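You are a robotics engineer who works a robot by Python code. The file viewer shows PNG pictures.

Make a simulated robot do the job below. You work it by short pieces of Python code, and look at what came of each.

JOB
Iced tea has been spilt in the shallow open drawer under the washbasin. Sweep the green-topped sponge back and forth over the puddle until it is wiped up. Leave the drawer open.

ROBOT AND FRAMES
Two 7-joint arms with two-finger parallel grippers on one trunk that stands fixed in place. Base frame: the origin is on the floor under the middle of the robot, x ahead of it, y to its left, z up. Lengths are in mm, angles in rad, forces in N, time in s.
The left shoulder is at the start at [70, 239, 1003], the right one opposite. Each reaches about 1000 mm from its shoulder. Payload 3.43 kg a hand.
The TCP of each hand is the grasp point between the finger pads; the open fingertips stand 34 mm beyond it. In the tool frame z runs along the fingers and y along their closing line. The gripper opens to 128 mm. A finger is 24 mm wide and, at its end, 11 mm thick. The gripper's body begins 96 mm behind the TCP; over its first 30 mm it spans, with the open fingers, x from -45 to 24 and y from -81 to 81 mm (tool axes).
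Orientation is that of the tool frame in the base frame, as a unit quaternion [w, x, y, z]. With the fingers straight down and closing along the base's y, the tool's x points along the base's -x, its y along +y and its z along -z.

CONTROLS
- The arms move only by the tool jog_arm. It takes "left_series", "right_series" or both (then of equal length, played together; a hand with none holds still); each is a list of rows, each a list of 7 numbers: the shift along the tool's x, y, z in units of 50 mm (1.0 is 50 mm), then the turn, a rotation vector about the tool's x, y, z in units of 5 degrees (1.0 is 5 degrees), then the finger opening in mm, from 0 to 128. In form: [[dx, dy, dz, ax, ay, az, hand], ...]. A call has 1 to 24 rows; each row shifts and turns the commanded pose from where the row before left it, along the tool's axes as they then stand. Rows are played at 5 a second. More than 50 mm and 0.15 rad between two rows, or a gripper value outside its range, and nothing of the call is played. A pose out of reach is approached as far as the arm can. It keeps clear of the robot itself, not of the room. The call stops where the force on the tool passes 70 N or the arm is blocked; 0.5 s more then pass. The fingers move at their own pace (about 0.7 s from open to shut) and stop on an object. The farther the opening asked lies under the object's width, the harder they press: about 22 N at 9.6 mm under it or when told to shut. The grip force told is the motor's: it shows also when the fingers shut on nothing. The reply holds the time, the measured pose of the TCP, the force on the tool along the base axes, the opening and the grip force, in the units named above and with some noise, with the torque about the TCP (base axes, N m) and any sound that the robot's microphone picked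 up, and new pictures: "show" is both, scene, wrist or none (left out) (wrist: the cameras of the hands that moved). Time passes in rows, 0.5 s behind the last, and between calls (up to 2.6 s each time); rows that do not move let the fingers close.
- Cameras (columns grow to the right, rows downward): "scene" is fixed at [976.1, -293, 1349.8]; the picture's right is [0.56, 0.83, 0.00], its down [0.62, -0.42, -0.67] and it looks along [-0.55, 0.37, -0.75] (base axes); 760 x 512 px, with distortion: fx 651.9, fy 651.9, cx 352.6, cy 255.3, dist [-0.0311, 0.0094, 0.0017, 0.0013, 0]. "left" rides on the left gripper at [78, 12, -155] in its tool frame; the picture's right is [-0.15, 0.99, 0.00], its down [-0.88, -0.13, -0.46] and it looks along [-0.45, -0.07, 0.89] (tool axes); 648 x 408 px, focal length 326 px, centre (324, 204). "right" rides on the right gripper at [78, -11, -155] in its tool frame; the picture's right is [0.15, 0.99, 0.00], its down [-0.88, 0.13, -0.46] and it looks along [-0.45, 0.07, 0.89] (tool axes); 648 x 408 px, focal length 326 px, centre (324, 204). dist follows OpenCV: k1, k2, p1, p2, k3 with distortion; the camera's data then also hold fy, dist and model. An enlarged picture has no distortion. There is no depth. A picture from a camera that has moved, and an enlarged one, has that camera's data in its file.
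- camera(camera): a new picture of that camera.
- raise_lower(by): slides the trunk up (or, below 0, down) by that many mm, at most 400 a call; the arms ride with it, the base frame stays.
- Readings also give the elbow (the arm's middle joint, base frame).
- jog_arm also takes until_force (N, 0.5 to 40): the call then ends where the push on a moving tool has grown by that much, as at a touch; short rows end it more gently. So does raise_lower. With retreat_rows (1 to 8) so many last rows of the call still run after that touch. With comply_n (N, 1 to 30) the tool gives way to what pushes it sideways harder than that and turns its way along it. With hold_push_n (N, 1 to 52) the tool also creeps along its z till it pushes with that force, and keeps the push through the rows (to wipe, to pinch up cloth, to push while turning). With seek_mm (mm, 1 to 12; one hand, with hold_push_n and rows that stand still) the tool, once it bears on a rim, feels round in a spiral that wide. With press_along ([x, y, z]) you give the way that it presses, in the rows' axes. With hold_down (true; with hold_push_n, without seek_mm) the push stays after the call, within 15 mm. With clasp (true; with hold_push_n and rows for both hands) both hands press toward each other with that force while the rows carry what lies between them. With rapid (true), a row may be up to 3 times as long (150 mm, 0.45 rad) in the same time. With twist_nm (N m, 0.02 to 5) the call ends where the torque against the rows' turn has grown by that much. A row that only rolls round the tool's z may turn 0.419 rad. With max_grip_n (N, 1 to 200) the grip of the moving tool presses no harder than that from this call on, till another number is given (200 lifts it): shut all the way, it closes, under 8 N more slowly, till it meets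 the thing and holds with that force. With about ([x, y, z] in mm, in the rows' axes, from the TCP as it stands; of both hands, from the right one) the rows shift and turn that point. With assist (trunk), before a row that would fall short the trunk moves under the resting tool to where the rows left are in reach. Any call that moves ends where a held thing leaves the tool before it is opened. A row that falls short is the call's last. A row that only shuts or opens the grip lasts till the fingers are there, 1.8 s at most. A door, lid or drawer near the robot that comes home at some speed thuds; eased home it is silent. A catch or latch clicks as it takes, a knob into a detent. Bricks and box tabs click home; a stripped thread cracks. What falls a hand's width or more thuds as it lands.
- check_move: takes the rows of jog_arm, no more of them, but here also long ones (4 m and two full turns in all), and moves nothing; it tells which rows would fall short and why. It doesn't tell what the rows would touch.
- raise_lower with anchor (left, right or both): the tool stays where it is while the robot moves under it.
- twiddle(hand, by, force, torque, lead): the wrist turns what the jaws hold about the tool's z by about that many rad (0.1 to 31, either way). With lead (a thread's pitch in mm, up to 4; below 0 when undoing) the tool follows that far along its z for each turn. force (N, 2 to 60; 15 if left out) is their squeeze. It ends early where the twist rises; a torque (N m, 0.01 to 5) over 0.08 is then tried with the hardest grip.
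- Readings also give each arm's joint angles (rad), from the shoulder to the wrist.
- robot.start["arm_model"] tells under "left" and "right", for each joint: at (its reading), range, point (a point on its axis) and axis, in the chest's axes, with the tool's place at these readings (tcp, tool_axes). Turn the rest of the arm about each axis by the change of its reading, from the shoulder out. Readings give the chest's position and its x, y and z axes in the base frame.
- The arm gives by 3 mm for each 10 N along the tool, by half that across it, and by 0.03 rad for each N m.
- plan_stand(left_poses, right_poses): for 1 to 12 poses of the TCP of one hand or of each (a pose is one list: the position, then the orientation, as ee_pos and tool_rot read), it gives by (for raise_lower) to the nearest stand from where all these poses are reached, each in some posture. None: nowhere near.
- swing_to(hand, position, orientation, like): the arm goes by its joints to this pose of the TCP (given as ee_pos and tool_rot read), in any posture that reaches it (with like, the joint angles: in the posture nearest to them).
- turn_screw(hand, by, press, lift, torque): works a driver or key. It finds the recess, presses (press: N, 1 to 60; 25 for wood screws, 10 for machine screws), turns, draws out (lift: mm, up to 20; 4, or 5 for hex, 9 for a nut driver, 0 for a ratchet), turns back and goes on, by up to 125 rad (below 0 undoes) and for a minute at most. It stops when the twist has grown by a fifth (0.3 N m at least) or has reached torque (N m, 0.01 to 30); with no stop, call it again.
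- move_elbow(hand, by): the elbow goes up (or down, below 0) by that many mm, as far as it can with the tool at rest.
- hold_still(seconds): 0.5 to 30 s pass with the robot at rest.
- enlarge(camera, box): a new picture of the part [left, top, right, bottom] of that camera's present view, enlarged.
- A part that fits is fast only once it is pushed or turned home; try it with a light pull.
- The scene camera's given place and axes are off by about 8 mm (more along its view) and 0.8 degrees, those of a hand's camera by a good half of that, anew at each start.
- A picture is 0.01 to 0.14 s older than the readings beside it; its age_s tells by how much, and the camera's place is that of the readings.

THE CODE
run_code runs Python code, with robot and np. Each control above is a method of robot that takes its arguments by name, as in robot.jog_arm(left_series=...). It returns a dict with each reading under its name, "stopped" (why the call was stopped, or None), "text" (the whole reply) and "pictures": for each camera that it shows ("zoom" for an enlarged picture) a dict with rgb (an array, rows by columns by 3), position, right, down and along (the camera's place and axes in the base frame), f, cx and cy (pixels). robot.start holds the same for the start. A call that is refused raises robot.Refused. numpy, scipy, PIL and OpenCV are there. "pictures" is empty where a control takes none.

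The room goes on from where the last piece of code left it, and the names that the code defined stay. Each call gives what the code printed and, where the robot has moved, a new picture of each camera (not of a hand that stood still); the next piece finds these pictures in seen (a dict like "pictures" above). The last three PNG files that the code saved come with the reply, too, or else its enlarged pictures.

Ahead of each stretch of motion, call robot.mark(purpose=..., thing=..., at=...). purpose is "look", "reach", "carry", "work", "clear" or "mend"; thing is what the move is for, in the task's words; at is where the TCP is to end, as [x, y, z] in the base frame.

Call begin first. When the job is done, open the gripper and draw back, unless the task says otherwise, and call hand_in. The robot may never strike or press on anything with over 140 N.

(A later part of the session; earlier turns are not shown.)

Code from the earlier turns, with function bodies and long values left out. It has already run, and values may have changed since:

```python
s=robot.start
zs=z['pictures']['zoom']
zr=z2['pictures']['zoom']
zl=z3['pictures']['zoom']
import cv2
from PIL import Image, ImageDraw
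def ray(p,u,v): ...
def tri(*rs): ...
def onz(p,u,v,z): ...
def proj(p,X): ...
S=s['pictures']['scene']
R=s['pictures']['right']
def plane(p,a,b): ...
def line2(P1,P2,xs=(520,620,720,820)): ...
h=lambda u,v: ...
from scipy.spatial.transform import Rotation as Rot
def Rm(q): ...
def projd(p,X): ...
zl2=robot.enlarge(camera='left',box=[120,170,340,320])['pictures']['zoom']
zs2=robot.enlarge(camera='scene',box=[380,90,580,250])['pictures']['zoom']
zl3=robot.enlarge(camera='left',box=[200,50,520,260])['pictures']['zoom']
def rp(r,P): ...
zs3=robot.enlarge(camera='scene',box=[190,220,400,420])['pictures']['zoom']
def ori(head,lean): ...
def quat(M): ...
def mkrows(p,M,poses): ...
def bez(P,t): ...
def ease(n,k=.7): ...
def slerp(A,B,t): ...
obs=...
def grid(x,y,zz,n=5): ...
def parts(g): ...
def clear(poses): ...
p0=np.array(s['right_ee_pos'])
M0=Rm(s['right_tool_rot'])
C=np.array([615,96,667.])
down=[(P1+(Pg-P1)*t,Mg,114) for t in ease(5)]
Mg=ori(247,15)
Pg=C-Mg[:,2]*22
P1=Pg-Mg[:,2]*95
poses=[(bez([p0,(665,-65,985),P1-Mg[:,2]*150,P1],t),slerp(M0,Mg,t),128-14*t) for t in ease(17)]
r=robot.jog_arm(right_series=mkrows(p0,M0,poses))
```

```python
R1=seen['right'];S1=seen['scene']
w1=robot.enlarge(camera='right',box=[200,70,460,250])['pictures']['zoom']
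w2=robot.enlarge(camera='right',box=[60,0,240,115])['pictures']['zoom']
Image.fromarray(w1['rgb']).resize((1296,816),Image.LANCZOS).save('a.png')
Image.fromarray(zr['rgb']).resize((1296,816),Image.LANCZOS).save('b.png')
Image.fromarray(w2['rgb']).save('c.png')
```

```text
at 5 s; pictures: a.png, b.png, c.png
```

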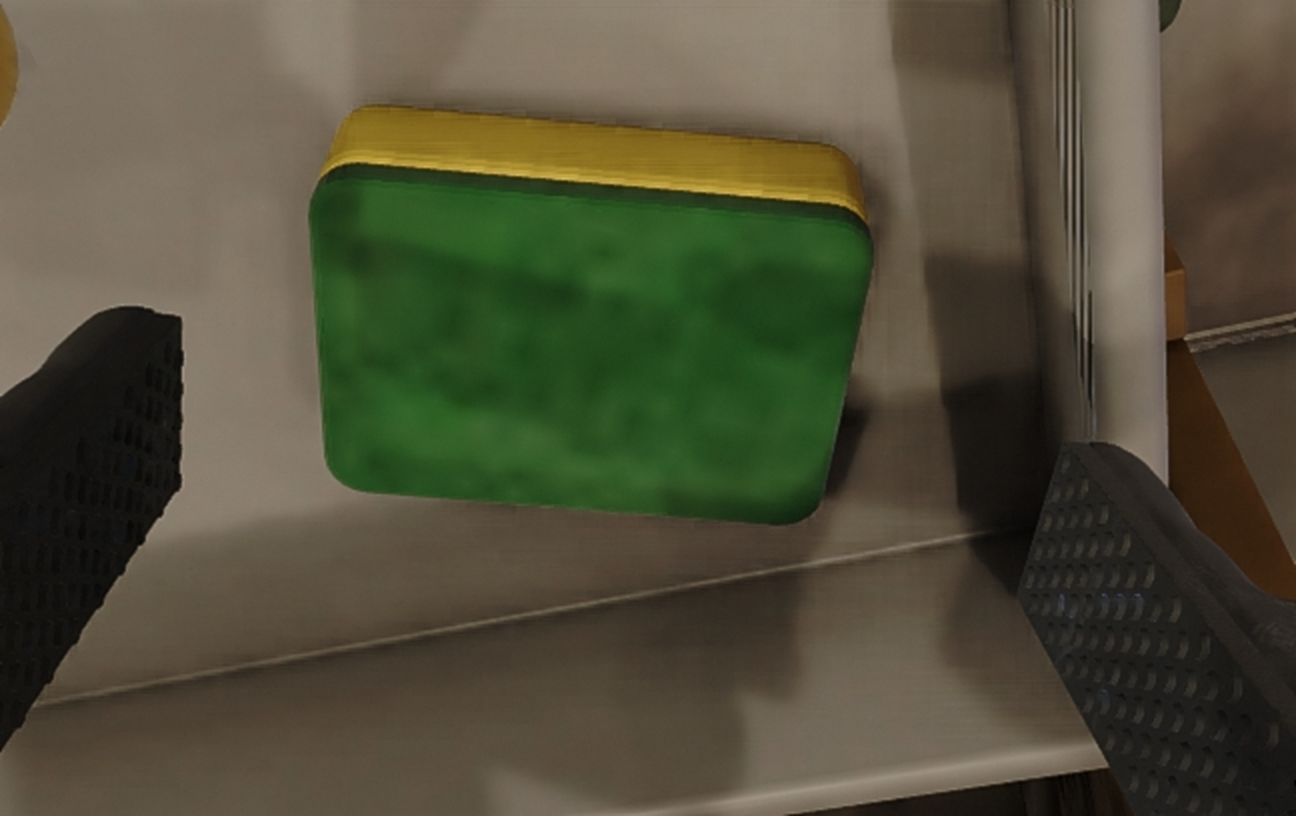

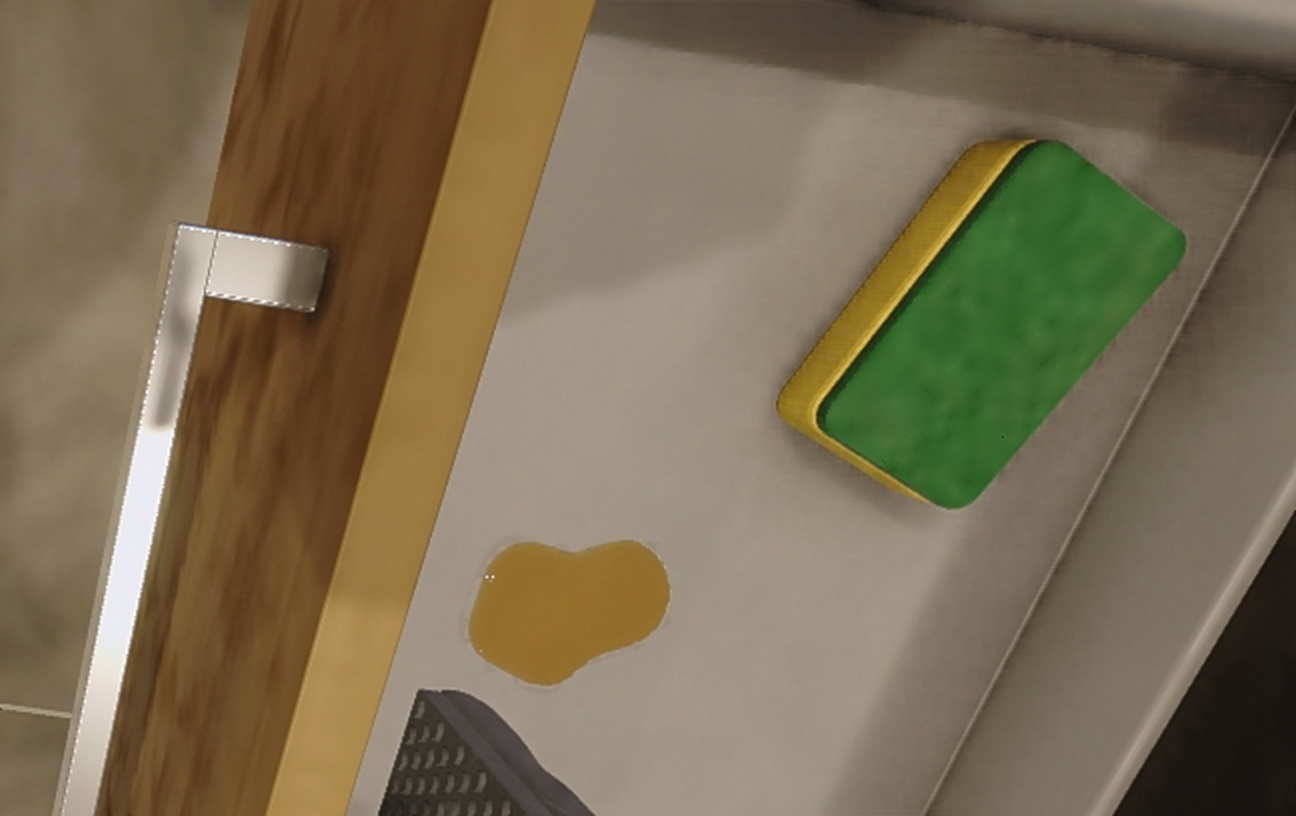

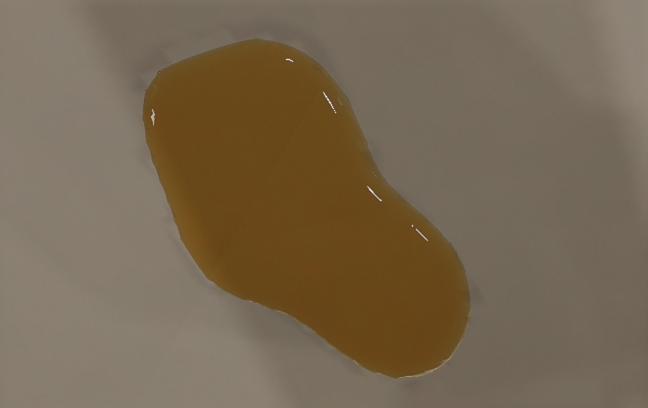

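```python
from scipy.optimize import least_squares
def adj(p,e):
    B=np.column_stack([p['right'],p['down'],p['along']]);B2=B@Rot.from_rotvec(e[3:]).as_matrix()
    q=dict(p);q['position']=np.array(p['position'])+B@e[:3];q['right'],q['down'],q['along']=B2.T;return q
def pudmask(p,seed):
    a=p['rgb'].astype(float);m=((a[...,2]/(a[...,0]+1)<.55)&(a[...,0]>a[...,1])).astype(np.uint8)
    m=cv2.morphologyEx(m,cv2.MORPH_CLOSE,np.ones((5,5)))
    n,l=cv2.connectedComponents(m);m=(l==l[seed[1],seed[0]]).astype(np.uint8)
    return max(cv2.findContours(m,cv2.RETR_EXTERNAL,cv2.CHAIN_APPROX_NONE)[0],key=len)[:,0]
def pudc(p,seed,zz=648):
    W=np.array([onz(p,u,v,zz) for u,v in pudmask(p,seed)]);m=cv2.moments(W[:,:2].astype(np.float32))
    return proj(p,[m['m10']/m['m00'],m['m01']/m['m00'],zz]),W
O={'TL':[('s',zs,(301,147)),('r',zr,h(1046,131)),('r',w1,h(880,224)),('l',zl2,(299,112))],
'TR':[('s',zs,(388,129)),('r',zr,h(1196,240)),('r',w1,h(818,528))],
'BR':[('s',zs,(441,240)),('r',zr,h(956,520)),('r',w1,h(326,488))],
'BL':[('s',zs,(347,262)),('r',zr,h(812,421)),('r',w1,h(308,176))],
'corner':[('s',zs,(379,95)),('r',zr,h(1306,84)),('r',w1,h(1054,522))],
'pud':[('s',zs,pudc(zs,(365,409))[0]),('r',zr,pudc(zr,(283,304))[0]),('r',w2,pudc(w2,(280,200))[0])],
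'handle':[('s',zs3,(258,367)),('r',zr,h(178,224))]}
names=list(O);X0=np.array([tri(*[ray(p,*uv) for _,p,uv in O[n]])[0] for n in names])
T1=np.array(r['right_ee_pos']);M1=Rm(r['right_tool_rot'])
K=[('r',w1,h(181,405),T1+M1@[0,-57.1,34],6),('r',w1,h(1042,521),T1+M1@[0,57.1,34],6),
   ('s',S1,(443.5,318),T1+M1@[0,-66,33],2)]
def res(v):
    E={'s':v[:6],'r':v[6:12],'l':v[12:18]};X=v[18:].reshape(-1,3);o=[]
    for n,x in zip(names,X):
        for c,p,uv in O[n]:o+=list((proj(adj(p,E[c]),x)-uv)/1.5)
    for c,p,uv,x,sg in K:o+=list((projd(adj(p,E[c]),x)-uv)/sg)
    o+=list(v[:3]/6)+list(v[3:6]/.009)+list(v[6:9]/3)+list(v[9:12]/.005)+list(v[12:15]/3)+list(v[15:18]/.005)
    o+=list((X[:4,2]-X[:4,2].mean())/.5)+[(X[4,2]-X[5,2]+1)/1]
    return np.array(o)
f=least_squares(res,np.r_[np.zeros(18),X0.ravel()],x_scale='jac');v=f.x
print(f.cost,v[:18].round(4));X=v[18:].reshape(-1,3)
sd=np.sqrt(np.diag(np.linalg.inv(f.jac.T@f.jac)))[18:].reshape(-1,3)
for n,x,x0,e in zip(names,X,X0,sd):print(n,x.round(1),x0,e.round(1))
Es,Er,El=v[:6],v[6:12],v[12:18]
lv=(X[2]+X[3]-X[0]-X[1])/2;print('centre',X[:4].mean(0),'len',np.linalg.norm(lv),np.degrees(np.arctan2(lv[1],lv[0])),'wid',np.linalg.norm(X[1]+X[2]-X[0]-X[3])/2)
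zf=X[4,2];W1=adj(w1,Er)
print('side wall foot',onz(W1,*h(1008,0),zf),onz(W1,*h(1042,380),zf))
for zz in(710,720):print('wall top',onz(W1,*h(1075,0),zz),onz(W1,*h(1095,440),zz),onz(W1,*h(1168,440),zz))
print('sponge bottom edge',rp(ray(W1,*h(600,123)),(X[0],np.cross(X[3]-X[0],[0,0,1]))))
PW=pudc(adj(w2,Er),(280,200),X[5,2])[1];print('puddle',PW.min(0),PW.max(0))
print('basin low corner',rp(ray(adj(zs2,Es),183,157),plane(adj(zl2,El),(262,161),(648,111))))
print('front top',[onz(adj(S1,Es),232,227,zz) for zz in(840,850,860)])
```

```text
8.652715267320318 [ 4.5860e-01 -3.3621e+00 -3.3163e+00  5.1000e-03  2.4000e-03 -4.2000e-03
 -2.7830e-01  2.8040e+00  4.7778e+00 -1.0000e-04  2.4000e-03  2.8000e-03
  8.1480e-01  1.1799e+00  2.2940e-01 -1.3000e-03  9.0000e-04 -4.0000e-04]
TL [562.9  82.2 684.3] [561.7  80.3 680.2] [0.8 1.4 2.2]
TR [583.6 142.6 684.4] [581.8 142.8 677.6] [0.9 1.8 2.2]
BR [673.5 111.1 684.3] [673.3 109.4 679.8] [1.1 1.6 2.2]
BL [651.7  51.  684.1] [651.4  49.8 676.9] [0.9 1.4 2.2]
corner [536.1 176.8 655. ] [532.2 181.3 642.6] [1.  2.1 2.5]
pud [728.4   7.4 656.2] [728.6   4.3 653.3] [1.2 1.4 2.3]
handle [ 621.9 -178.4  796.1] [ 617.5 -178.9  781.4] [0.9 1.  3.4]
centre [617.92935321  96.74658662 684.26359863] len 94.64024735081351 -19.342506450740146 wid 63.8955608194309
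side wall foot [535.8  62.3 655. ] [535.8 139.6 655. ]
wall top [534.4  42.5 710. ] [535.4 114.4 710. ] [524.  117.2 710. ]
wall top [536.1  38.3 720. ] [537.  106.7 720. ] [526.2 109.3 720. ]
sponge bottom edge [607.8  66.5 654.5]
puddle [701.1 -25.9 656.2] [758.3  43.8 656.2]
basin low corner [489.9 135.9 857.7]
front top [array([ 482.5, -117.7,  840. ]), array([ 492.1, -121.1,  850. ]), array([ 501.7, -124.5,  860. ])]
at 5 s; pictures: none, as the robot has not moved
```

```python
obs['side']=((520,-120,630),(536,185,720));obs['front']=((500,-146,620),(1300,-120,860))
def cur(r): return np.array(r['right_ee_pos']),Rm(r['right_tool_rot'])
def brief(r): print({k:r[k] for k in r if k.startswith('right') or k in('stopped','time_s') or 'sound' in k})
C=np.array([618.3,96.6,673.5]);Pg=C-Mg[:,2]*25
p,M=cur(r)
down=[(bez([p,Pg-Mg[:,2]*50,Pg],t),slerp(M,Mg,t),110) for t in ease(7)]
print(Pg,clear(down))
rows=mkrows(p,M,down);ck=robot.check_move(right_series=rows)['text'];print(ck)
assert 'every row is in reach' in ck
robot.mark(purpose='reach',thing='green-topped sponge',at=[float(v) for v in Pg])
r=robot.jog_arm(right_series=rows);brief(r)
```

```text
[615.77178356  90.64389532 697.64814566] {('fing', 'basin'): 37.7, ('fing', 'side'): 7.4, ('fing', 'back'): 37.8, ('fing', 'cabside'): 41.9, ('body', 'basin'): 24.7, ('ring', 'basin'): 36.3}
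every row is in reach
{'stopped': None, 'time_s': 6.5, 'right_ee_pos': [614.5, 89.6, 697.5], 'right_tool_rot': [0.109, -0.548, 0.826, 0.072], 'right_wrist_force': [0.0, -0.8, 0.2], 'right_wrist_torque': [0.01, -0.02, 0.03], 'right_gripper_width': 110.1, 'right_grasp_force': 0.1, 'right_joint angles': [1.447, 0.197, -1.597, 1.578, -1.758, 1.264, -2.915], 'right_elbow': [494.5, -293.5, 951.9], "right joints allow a turn about the tool's z of": [6.283, 0.0]}
at 6 s; pictures: scene, right
```

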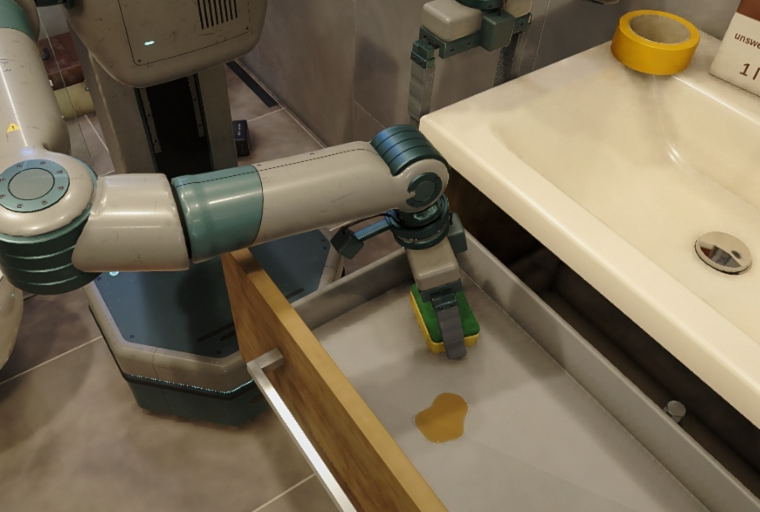

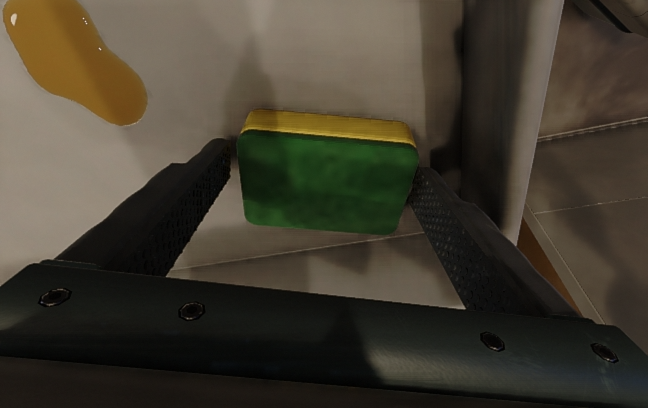

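```python
R2=seen['right']
w3=robot.enlarge(camera='right',box=[190,85,470,260])['pictures']['zoom']
im=Image.fromarray(w3['rgb']).resize((1296,816),Image.LANCZOS);d=ImageDraw.Draw(im)
d.line([tuple(proj(adj(w3,Er),x)*2+.5) for x in list(X[:4])+[X[0]]],fill='red');im.save('a.png')
q=robot.enlarge(camera='scene',box=[380,260,520,380])['pictures']['zoom'];Image.fromarray(q['rgb']).save('b.png')
```

```text
at 6 s; pictures: a.png, b.png
```

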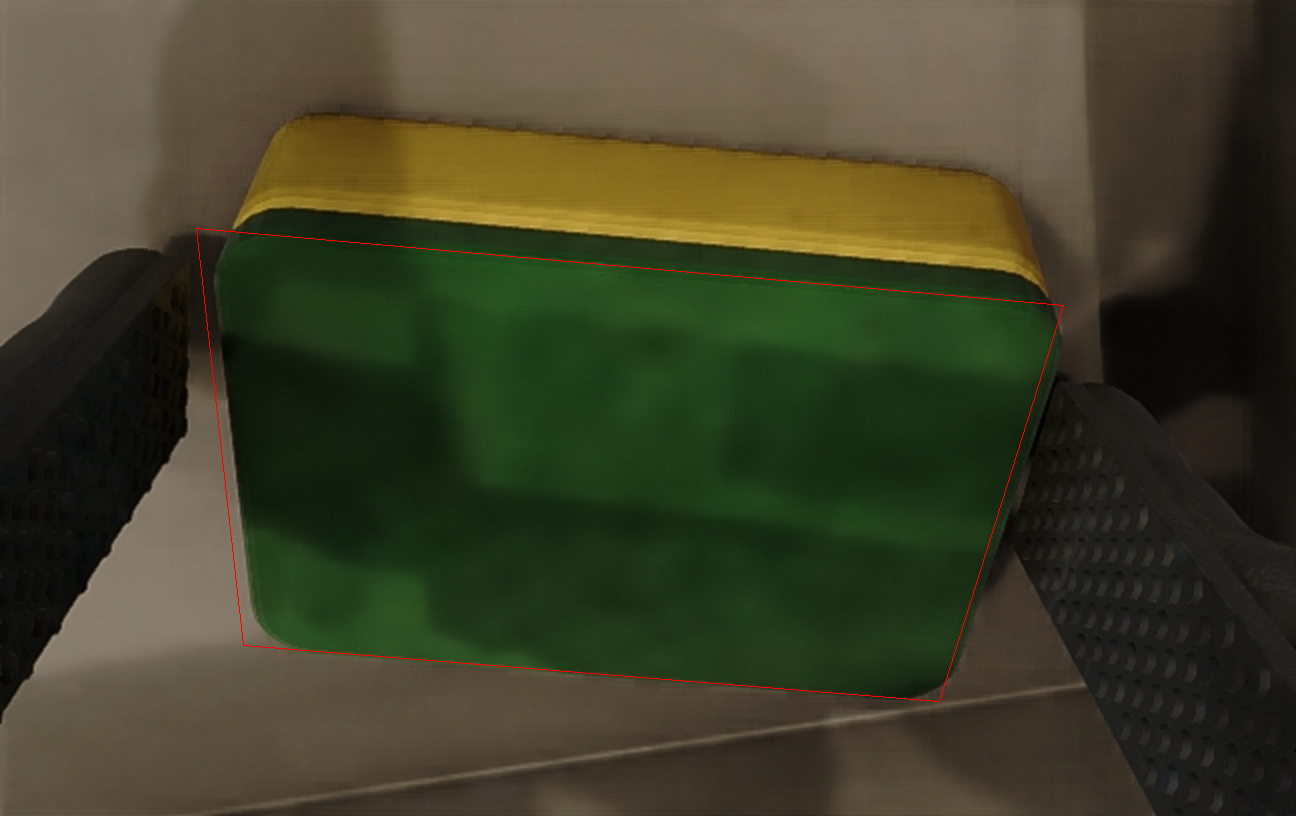

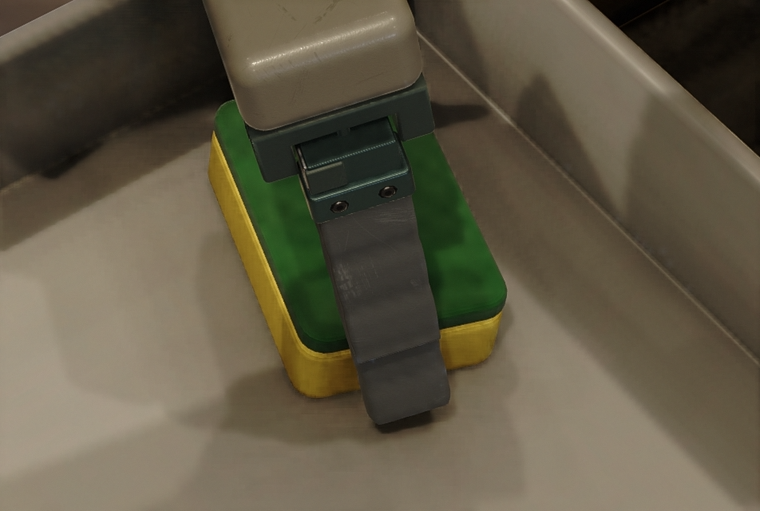

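```python
Pgrasp,Mgrasp=cur(r)
r=robot.jog_arm(right_series=[[0,0,0,0,0,0,70]],max_grip_n=20);brief(r)
```

```text
{'stopped': None, 'time_s': 7.0, 'right_ee_pos': [615.1, 89.9, 697.2], 'right_tool_rot': [0.109, -0.548, 0.826, 0.072], 'right_wrist_force': [-1.1, -1.4, 1.5], 'right_mean force': [0.21, -0.09, 1.03], 'right_wrist_torque': [-0.02, -0.01, 0.02], 'right_gripper_width': 72.9, 'right_grasp_force': 5.7, 'right_joint angles': [1.447, 0.195, -1.597, 1.576, -1.756, 1.265, -2.916], 'right_elbow': [494.5, -293.5, 951.9], "right joints allow a turn about the tool's z of": [6.283, 0.0]}
at 7 s; pictures: scene, right
```

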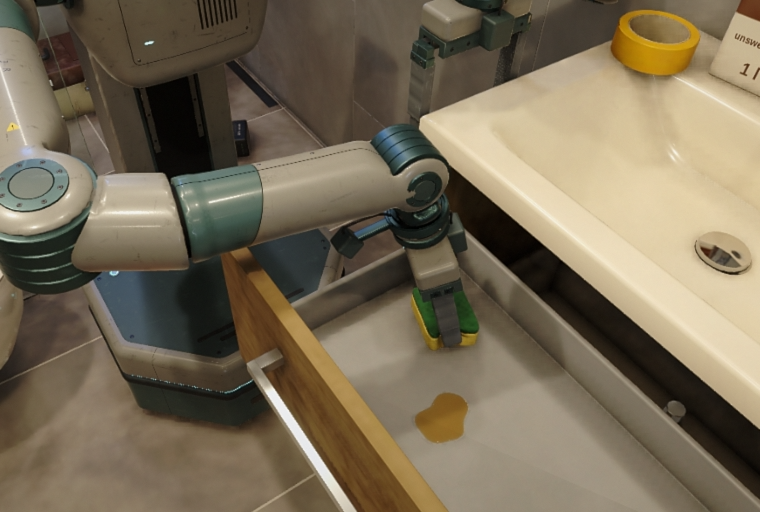

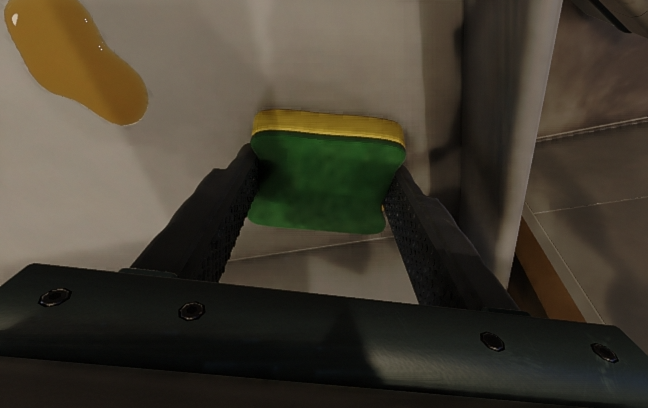

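```python
p,M=cur(r)
off=np.array([0,0,25.])   # sponge's middle in the tool frame
Mw=ori(205,15)
def tcp(x,y,zz,M=Mw): 
    q=np.array([x,y,0.])-M@off;q[2]=zz;return q
Pw=tcp(668,10,707)
poses=[(bez([p,p+[0,-8,38],Pw+[-5,8,28],Pw],t),slerp(M,Mw,np.clip((t-.1)/.9,0,1)),63) for t in ease(11)]
print(clear(poses))
rows=mkrows(p,M,poses);ck=robot.check_move(right_series=rows);print(ck['text'])
assert 'every row is in reach' in ck['text']
robot.mark(purpose='carry',thing='green-topped sponge',at=[float(v) for v in Pw])
r=robot.jog_arm(right_series=rows);brief(r)
```

```text
{('fing', 'side'): 28.7, ('body', 'basin'): 26.9, ('body', 'front'): 38.5, ('ring', 'basin'): 38.0, ('cam', 'front'): 29.8}
every row is in reach
{'stopped': None, 'time_s': 9.6, 'right_ee_pos': [662.6, 8.6, 707.3], 'right_tool_rot': [0.129, -0.215, 0.968, 0.028], 'right_wrist_force': [-0.3, 1.1, 2.2], 'right_wrist_torque': [0.1, 0.02, -0.02], 'right_gripper_width': 65.6, 'right_grasp_force': 6.1, 'right_joint angles': [1.468, 0.3, -1.595, 1.614, -1.883, 1.351, -2.234], 'right_elbow': [485.1, -336.5, 960.4], "right joints allow a turn about the tool's z of": [5.76, -0.698]}
at 10 s; pictures: scene, right
```

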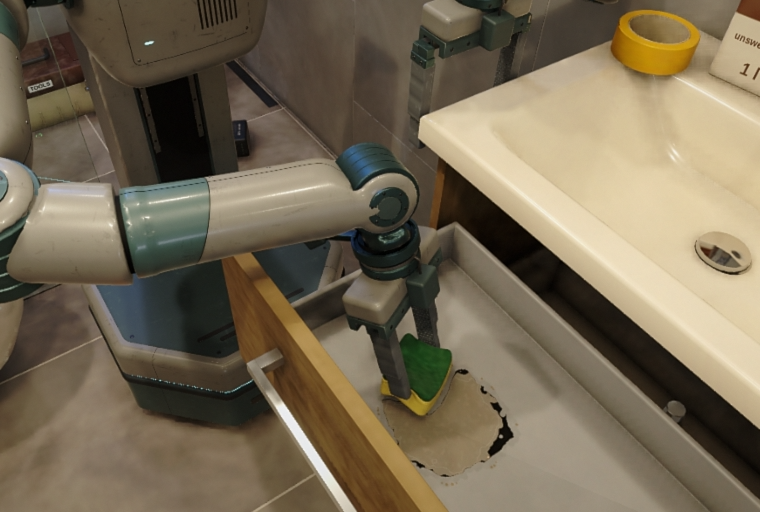

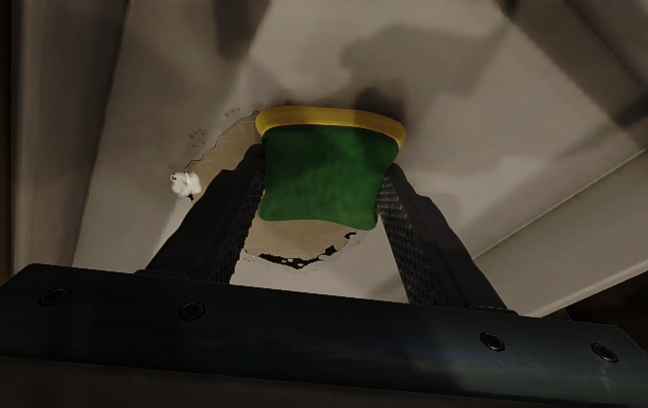

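```python
q1=robot.enlarge(camera='scene',box=[340,320,560,500])['pictures']['zoom']
q2=robot.enlarge(camera='right',box=[140,70,460,290])['pictures']['zoom']
Image.fromarray(q1['rgb']).resize((1520,1022),Image.LANCZOS).save('a.png')
Image.fromarray(np.clip(q2['rgb']*1.6,0,255).astype(np.uint8)).resize((1296,816),Image.LANCZOS).save('b.png')
```

```text
at 13 s; pictures: a.png, b.png
```

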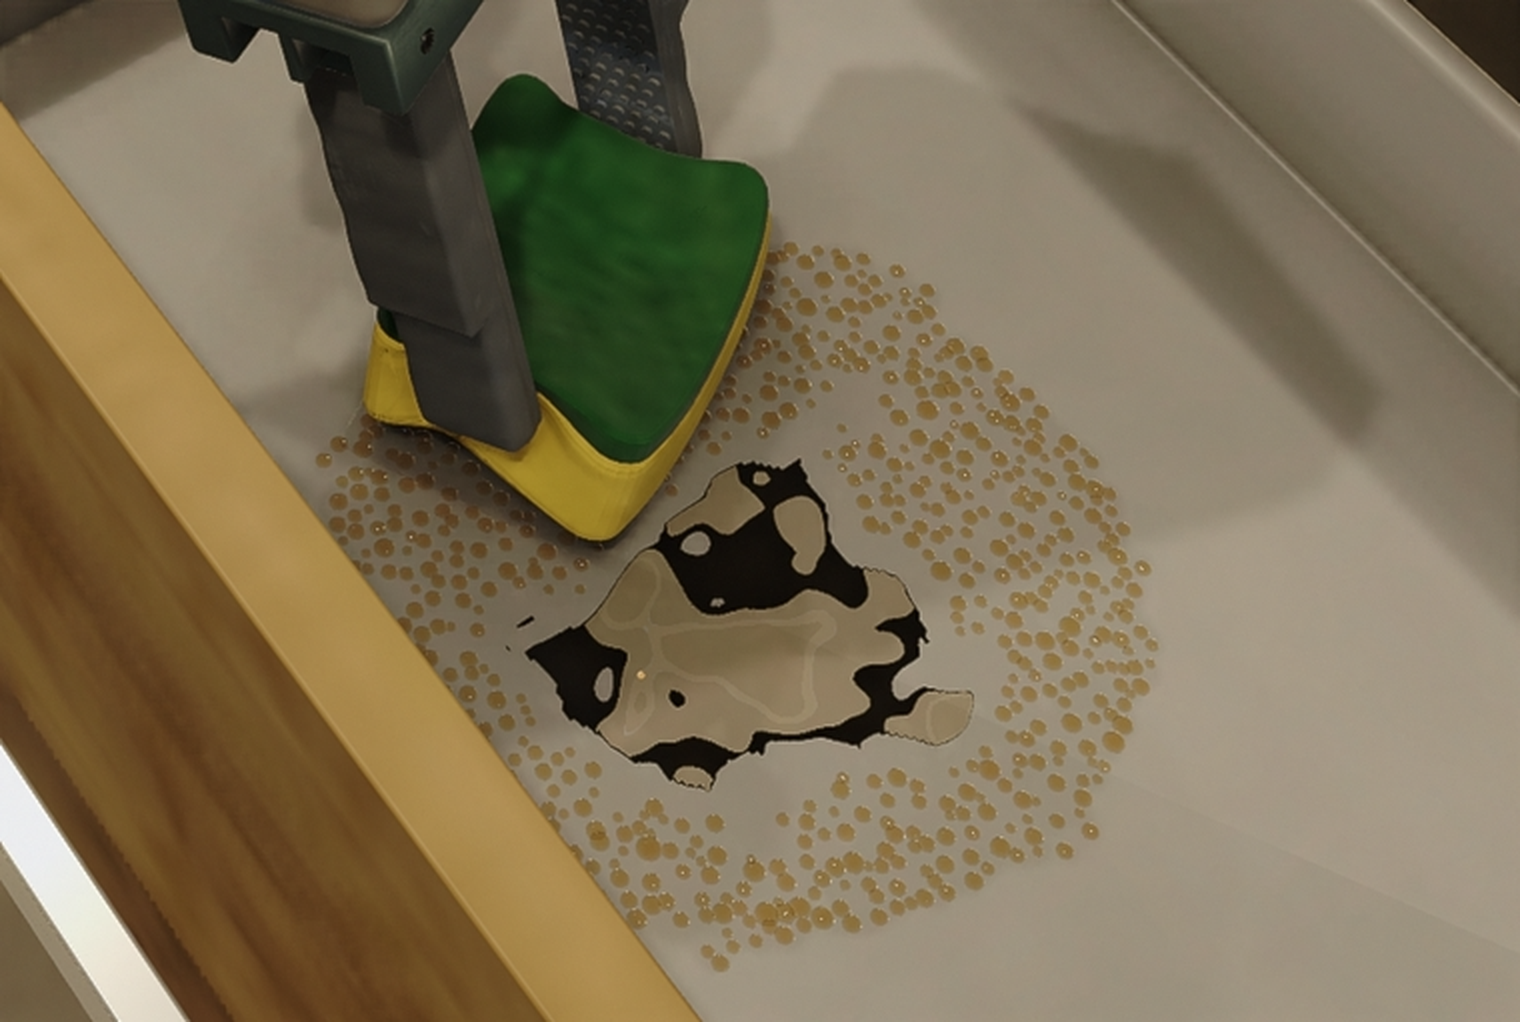

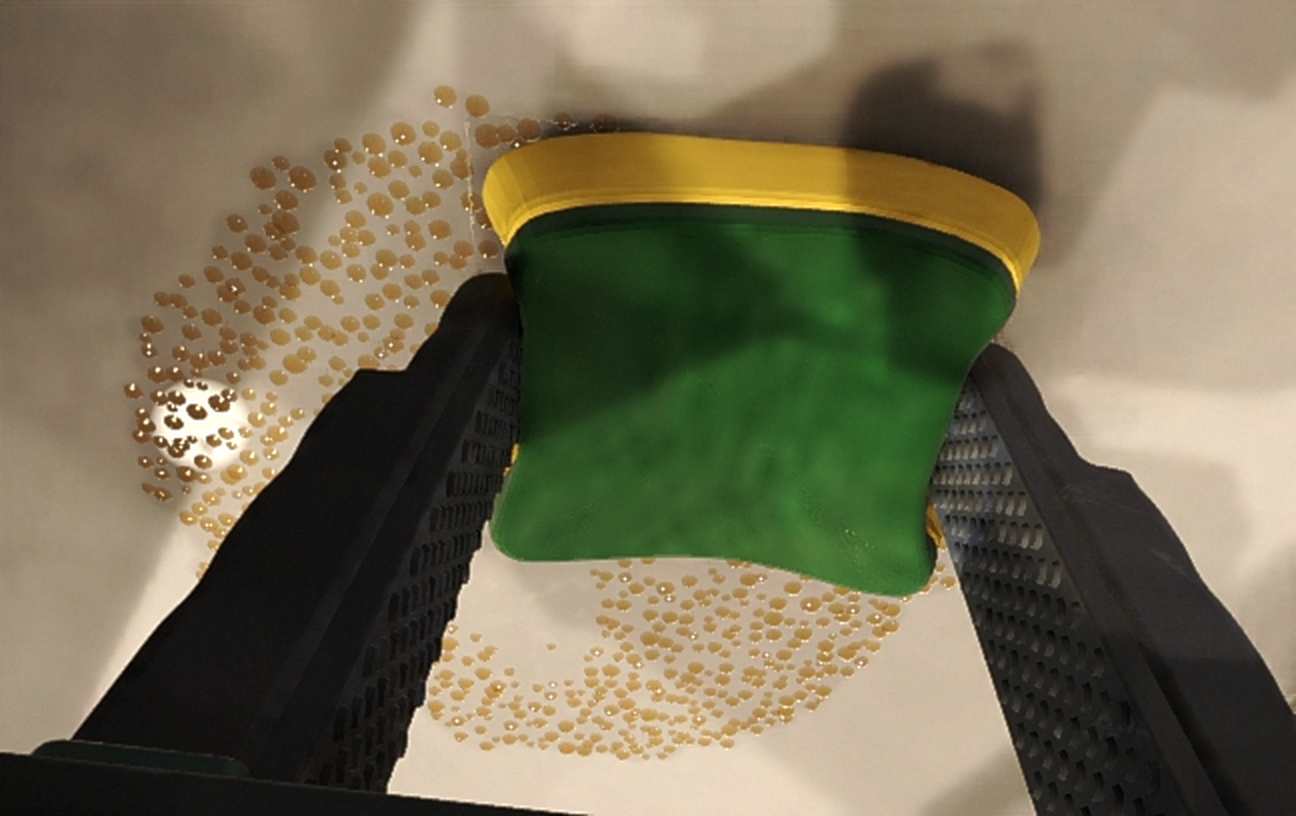

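```python
def top(p,e,name,x=(580,880),y=(-130,170),k=3,gain=1.2):
    p=adj(p,e);xs=np.arange(x[0],x[1],1/k);ys=np.arange(y[1],y[0],-1/k)
    XX,YY=np.meshgrid(xs,ys);Q=np.stack([XX,YY,np.full_like(XX,655)],-1)-p['position']
    w=Q@p['along'];u=p['cx']+p['f']*(Q@p['right'])/w;vv=p['cy']+p['f']*(Q@p['down'])/w
    a=cv2.remap(p['rgb'],u.astype(np.float32),vv.astype(np.float32),cv2.INTER_CUBIC)
    im=Image.fromarray(np.clip(a*gain,0,255).astype(np.uint8));d=ImageDraw.Draw(im)
    for gx in range(600,x[1],50):
        for gy in range(-100,y[1],50):
            c=((gx-x[0])*k,(y[1]-gy)*k);d.line([c[0]-4,c[1],c[0]+4,c[1]],fill='blue');d.line([c[0],c[1]-4,c[0],c[1]+4],fill='blue');d.text((c[0]+4,c[1]+2),f'{gx},{gy}',fill='blue')
    im.save(name)
top(q1,Es,'a.png');top(q2,Er,'b.png',gain=1.6)
```

```text
at 13 s; pictures: a.png, b.png
```

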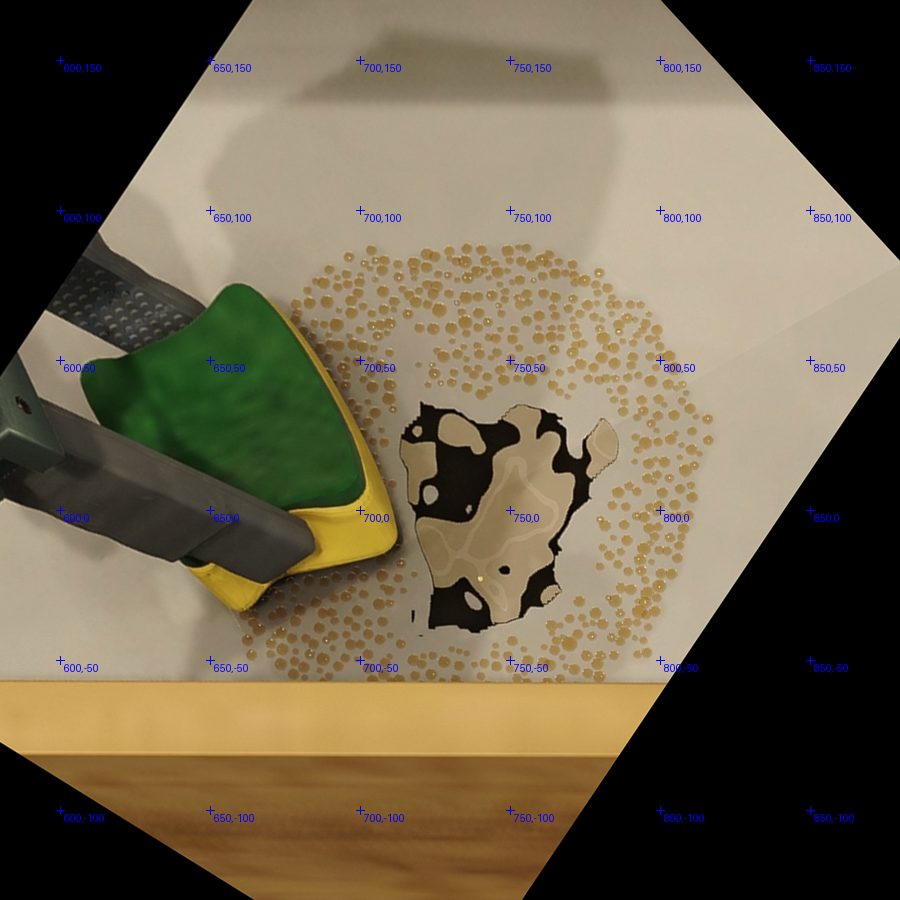

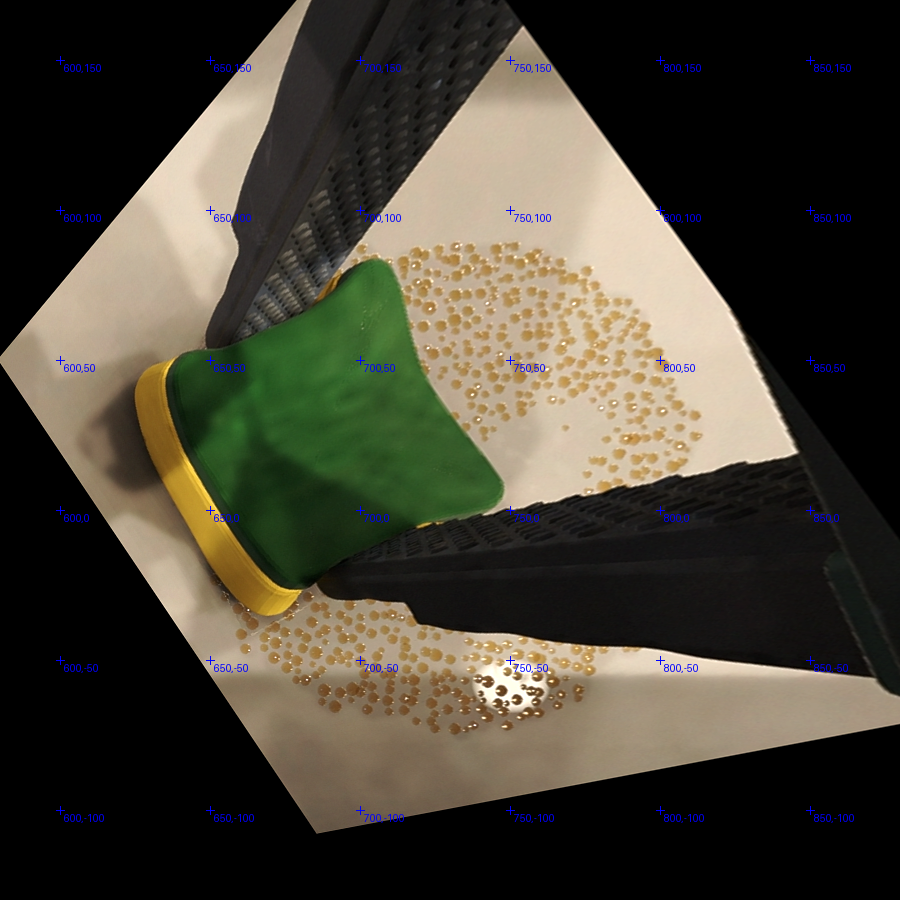

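```python
p,M=cur(r)
Pd=tcp(668,10,695)
poses=[(p+(Pd-p)*t,slerp(M,Mw,t),70) for t in (.4,.8,1)]
robot.mark(purpose='work',thing='puddle of iced tea',at=[float(v) for v in Pd])
r=robot.jog_arm(right_series=mkrows(p,M,poses),until_force=10);brief(r)
q1=robot.enlarge(camera='scene',box=[340,320,560,500])['pictures']['zoom']
```

```text
{'stopped': None, 'time_s': 13.8, 'right_ee_pos': [662.0, 5.6, 698.4], 'right_tool_rot': [0.129, -0.215, 0.968, 0.029], 'right_wrist_force': [-0.5, 2.2, 3.7], 'right_wrist_torque': [0.06, -0.02, -0.04], 'right_gripper_width': 73.2, 'right_grasp_force': 5.1, 'right_joint angles': [1.456, 0.305, -1.604, 1.613, -1.895, 1.337, -2.238], 'right_elbow': [483.7, -338.5, 951.2], "right joints allow a turn about the tool's z of": [5.76, -0.698]}
at 14 s; pictures: scene, right, 029_zoom.png
```

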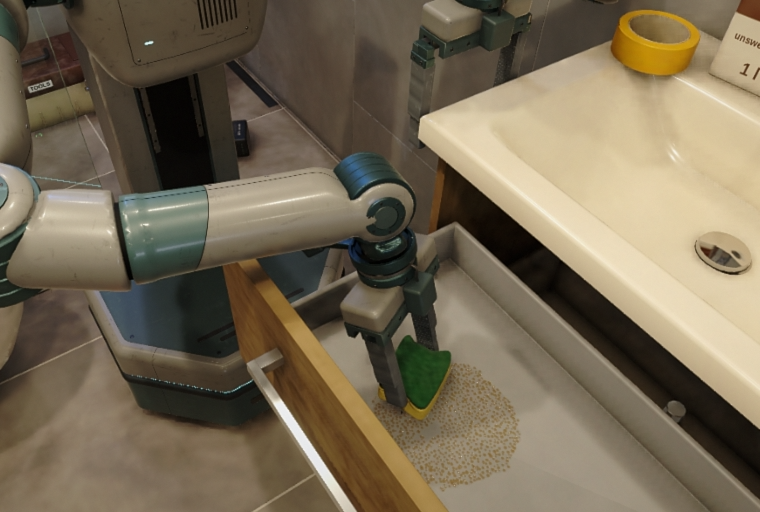

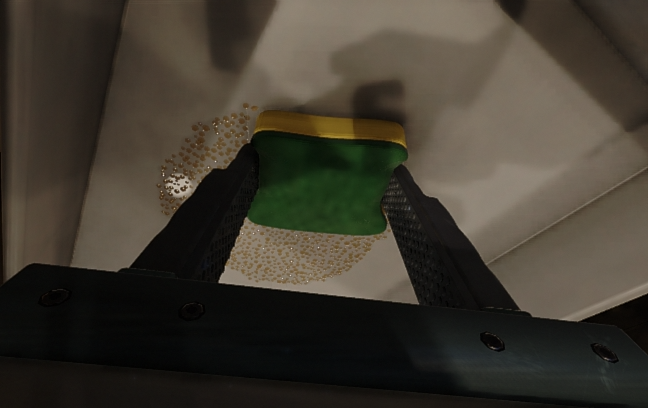

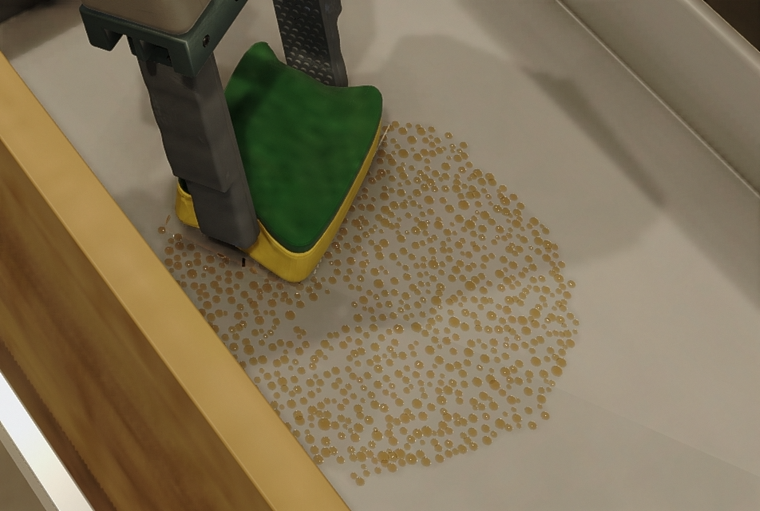

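```python
from scipy.ndimage import gaussian_filter1d
def path(way,n,zz,g=70,sm=8):
    way=np.array(way,float);dd=np.r_[0,np.cumsum(np.linalg.norm(np.diff(way[:,:2],axis=0),axis=1))]
    ss=np.arange(0,dd[-1]+.01,.5);W=np.column_stack([np.interp(ss,dd,way[:,i]) for i in range(3)])
    pad=8*sm;Wp=np.vstack([2*W[0]-W[pad:0:-1],W,2*W[-1]-W[-2:-pad-2:-1]]);W=gaussian_filter1d(Wp,2*sm,axis=0)[pad:-pad]
    out=[]
    for t in ease(n,.2):
        x,y,hd=W[min(len(W)-1,int(round(t*(len(W)-1))))];N=ori(hd,15);out.append((tcp(x,y,zz,N),N,g))
    return out
def here(r):
    p,M=cur(r);c=p+M@off;return (c[0],c[1],np.degrees(np.arctan2(M[1,0],M[0,0]))%360)
p,M=cur(r)
poses=path([here(r),(808,6,190),(803,54,190),(660,56,195)],24,696.5)
print(clear(poses));rows=mkrows(p,M,poses);ck=robot.check_move(right_series=rows);print(ck['text'])
assert 'every row is in reach' in ck['text']
robot.mark(purpose='work',thing='puddle of iced tea',at=[float(v) for v in poses[-1][0]])
r=robot.jog_arm(right_series=rows);brief(r);print(poses[-1][0])
q1=robot.enlarge(camera='scene',box=[340,320,560,500])['pictures']['zoom']
```

```text
{('body', 'basin'): 13.4, ('body', 'front'): 37.3, ('wrist', 'basin'): 40.5, ('cam', 'front'): 35.8}
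every row is in reach
{'stopped': None, 'time_s': 19.5, 'right_ee_pos': [656.6, 54.0, 695.6], 'right_tool_rot': [0.132, -0.127, 0.983, 0.015], 'right_wrist_force': [1.9, 0.4, 3.5], 'right_wrist_torque': [0.01, -0.08, -0.01], 'right_gripper_width': 73.1, 'right_grasp_force': 5.7, 'right_joint angles': [1.456, 0.182, -1.616, 1.55, -1.934, 1.393, -1.993], 'right_elbow': [493.8, -286.4, 951.4], "right joints allow a turn about the tool's z of": [5.585, -1.047]}
[654.11613167  54.32158952 696.5       ]
at 19 s; pictures: scene, right, 033_zoom.png
```

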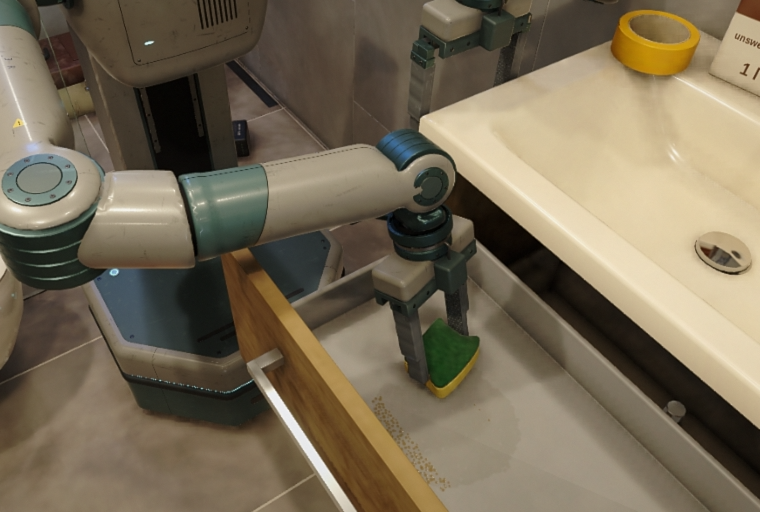

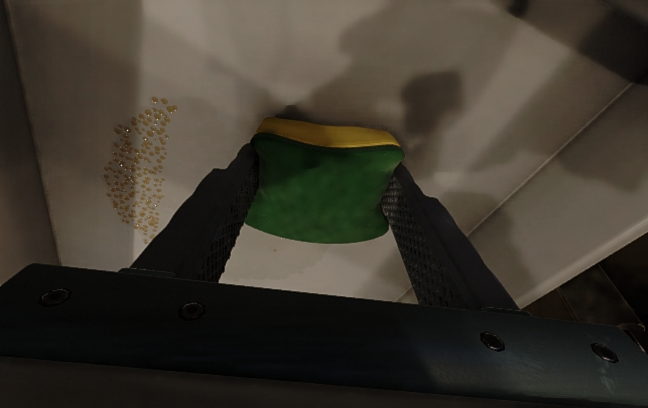

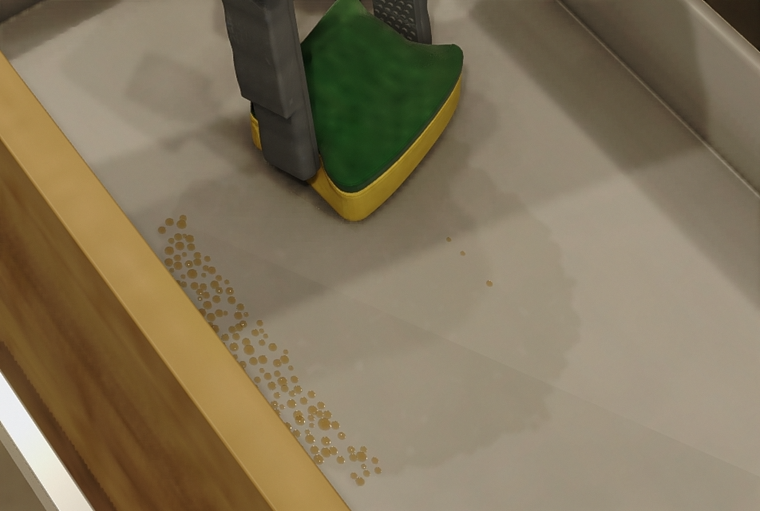

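```python
A=adj(seen['right'],Er);print('front foot',onz(A,8,0,655),onz(A,57,260,655),'strip',onz(A,104,175,655),onz(A,155,97,655),onz(A,146,242,655))
print('specks',[onz(adj(q1,Es),*u,655) for u in((449,239),(489,284))])
p,M=cur(r)
poses=path([here(r),(642,10,178),(648,-42,160),(802,-42,160),(808,-14,165),(665,-10,172)],24,696)
print(clear(poses));rows=mkrows(p,M,poses);ck=robot.check_move(right_series=rows);print(ck['text'])
assert 'every row is in reach' in ck['text'] and min(clear(poses).values())>10 and onz(A,57,260,655)[1]<-100
robot.mark(purpose='work',thing='puddle of iced tea',at=[float(v) for v in poses[-1][0]])
r=robot.jog_arm(right_series=rows);brief(r);print(poses[-1][0])
q1=robot.enlarge(camera='scene',box=[340,320,560,500])['pictures']['zoom']
```

```text
front foot [ 639.4 -112.1  655. ] [ 854.  -116.9  655. ] strip [732.8 -74.6 655. ] [660.9 -46.  655. ] [793.7 -45.3 655. ]
specks [array([735.4,  50.7, 655. ]), array([760.6,  50.6, 655. ])]
{('fing', 'front'): 28.3, ('body', 'basin'): 23.7, ('body', 'front'): 15.0}
every row is in reach
{'stopped': None, 'time_s': 24.7, 'right_ee_pos': [658.5, -7.7, 696.9], 'right_tool_rot': [0.128, 0.069, 0.989, -0.01], 'right_wrist_force': [2.4, 0.1, 4.0], 'right_wrist_torque': [-0.04, -0.07, -0.01], 'right_gripper_width': 73.1, 'right_grasp_force': 5.4, 'right_joint angles': [1.449, 0.265, -1.599, 1.609, -1.953, 1.496, -1.637], 'right_elbow': [487.7, -322.2, 950.8], "right joints allow a turn about the tool's z of": [5.061, -1.396]}
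[658.80665662  -9.10429825 696.        ]
at 25 s; pictures: scene, right, 037_zoom.png
```

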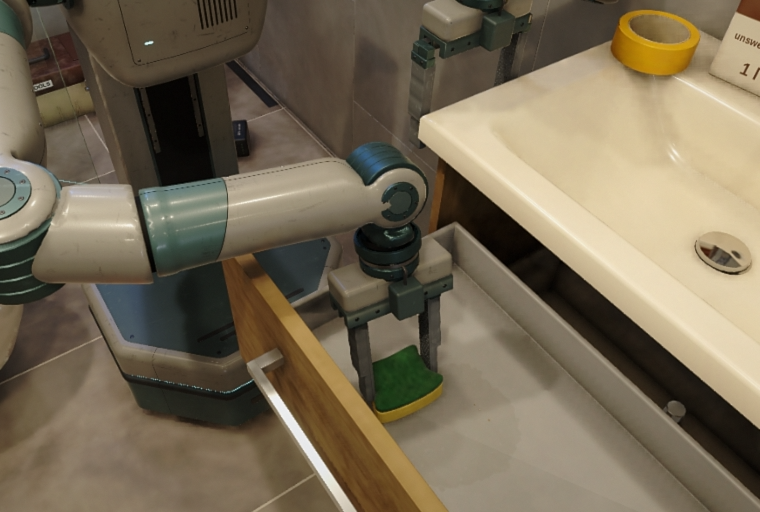

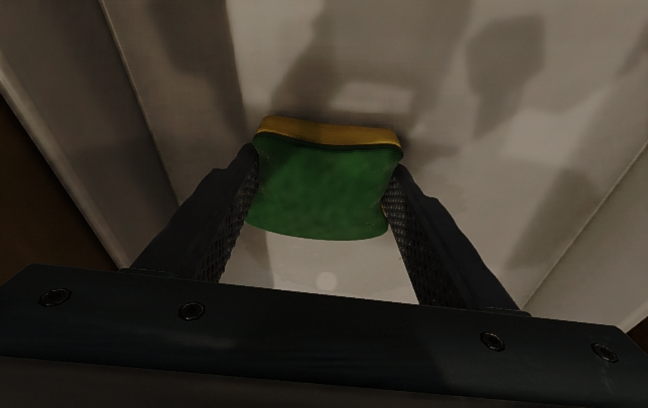

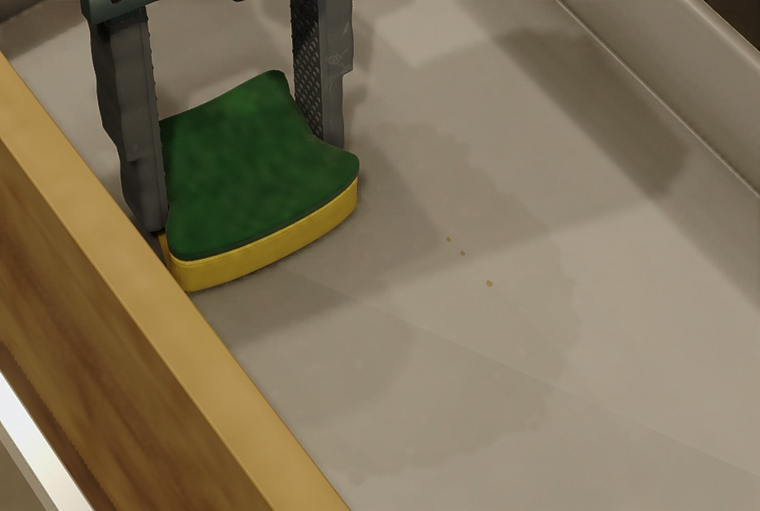

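```python
qprev=q1
p,M=cur(r)
poses=path([here(r),(690,26,178),(802,28,190),(798,60,202),(668,60,208)],22,695.5)
print(clear(poses));rows=mkrows(p,M,poses);ck=robot.check_move(right_series=rows);print(ck['text'])
assert 'every row is in reach' in ck['text'] and min(clear(poses).values())>10
robot.mark(purpose='work',thing='puddle of iced tea',at=[float(v) for v in poses[-1][0]])
r=robot.jog_arm(right_series=rows);brief(r);print(poses[-1][0])
q1=robot.enlarge(camera='scene',box=[340,320,560,500])['pictures']['zoom']
q2=robot.enlarge(camera='right',box=[0,20,300,270])['pictures']['zoom']
```

```text
{('body', 'basin'): 16.1}
every row is in reach
{'stopped': None, 'time_s': 29.6, 'right_ee_pos': [661.9, 55.3, 695.7], 'right_tool_rot': [0.129, -0.242, 0.961, 0.032], 'right_wrist_force': [2.7, -0.1, 2.9], 'right_wrist_torque': [0.03, -0.08, 0.01], 'right_gripper_width': 73.1, 'right_grasp_force': 6.3, 'right_joint angles': [1.456, 0.202, -1.611, 1.532, -1.892, 1.328, -2.264], 'right_elbow': [491.7, -293.7, 952.7], "right joints allow a turn about the tool's z of": [5.934, -0.698]}
[662.38795246  56.96276163 695.5       ]
at 30 s; pictures: scene, right, 041_zoom.png, 042_zoom.png
```

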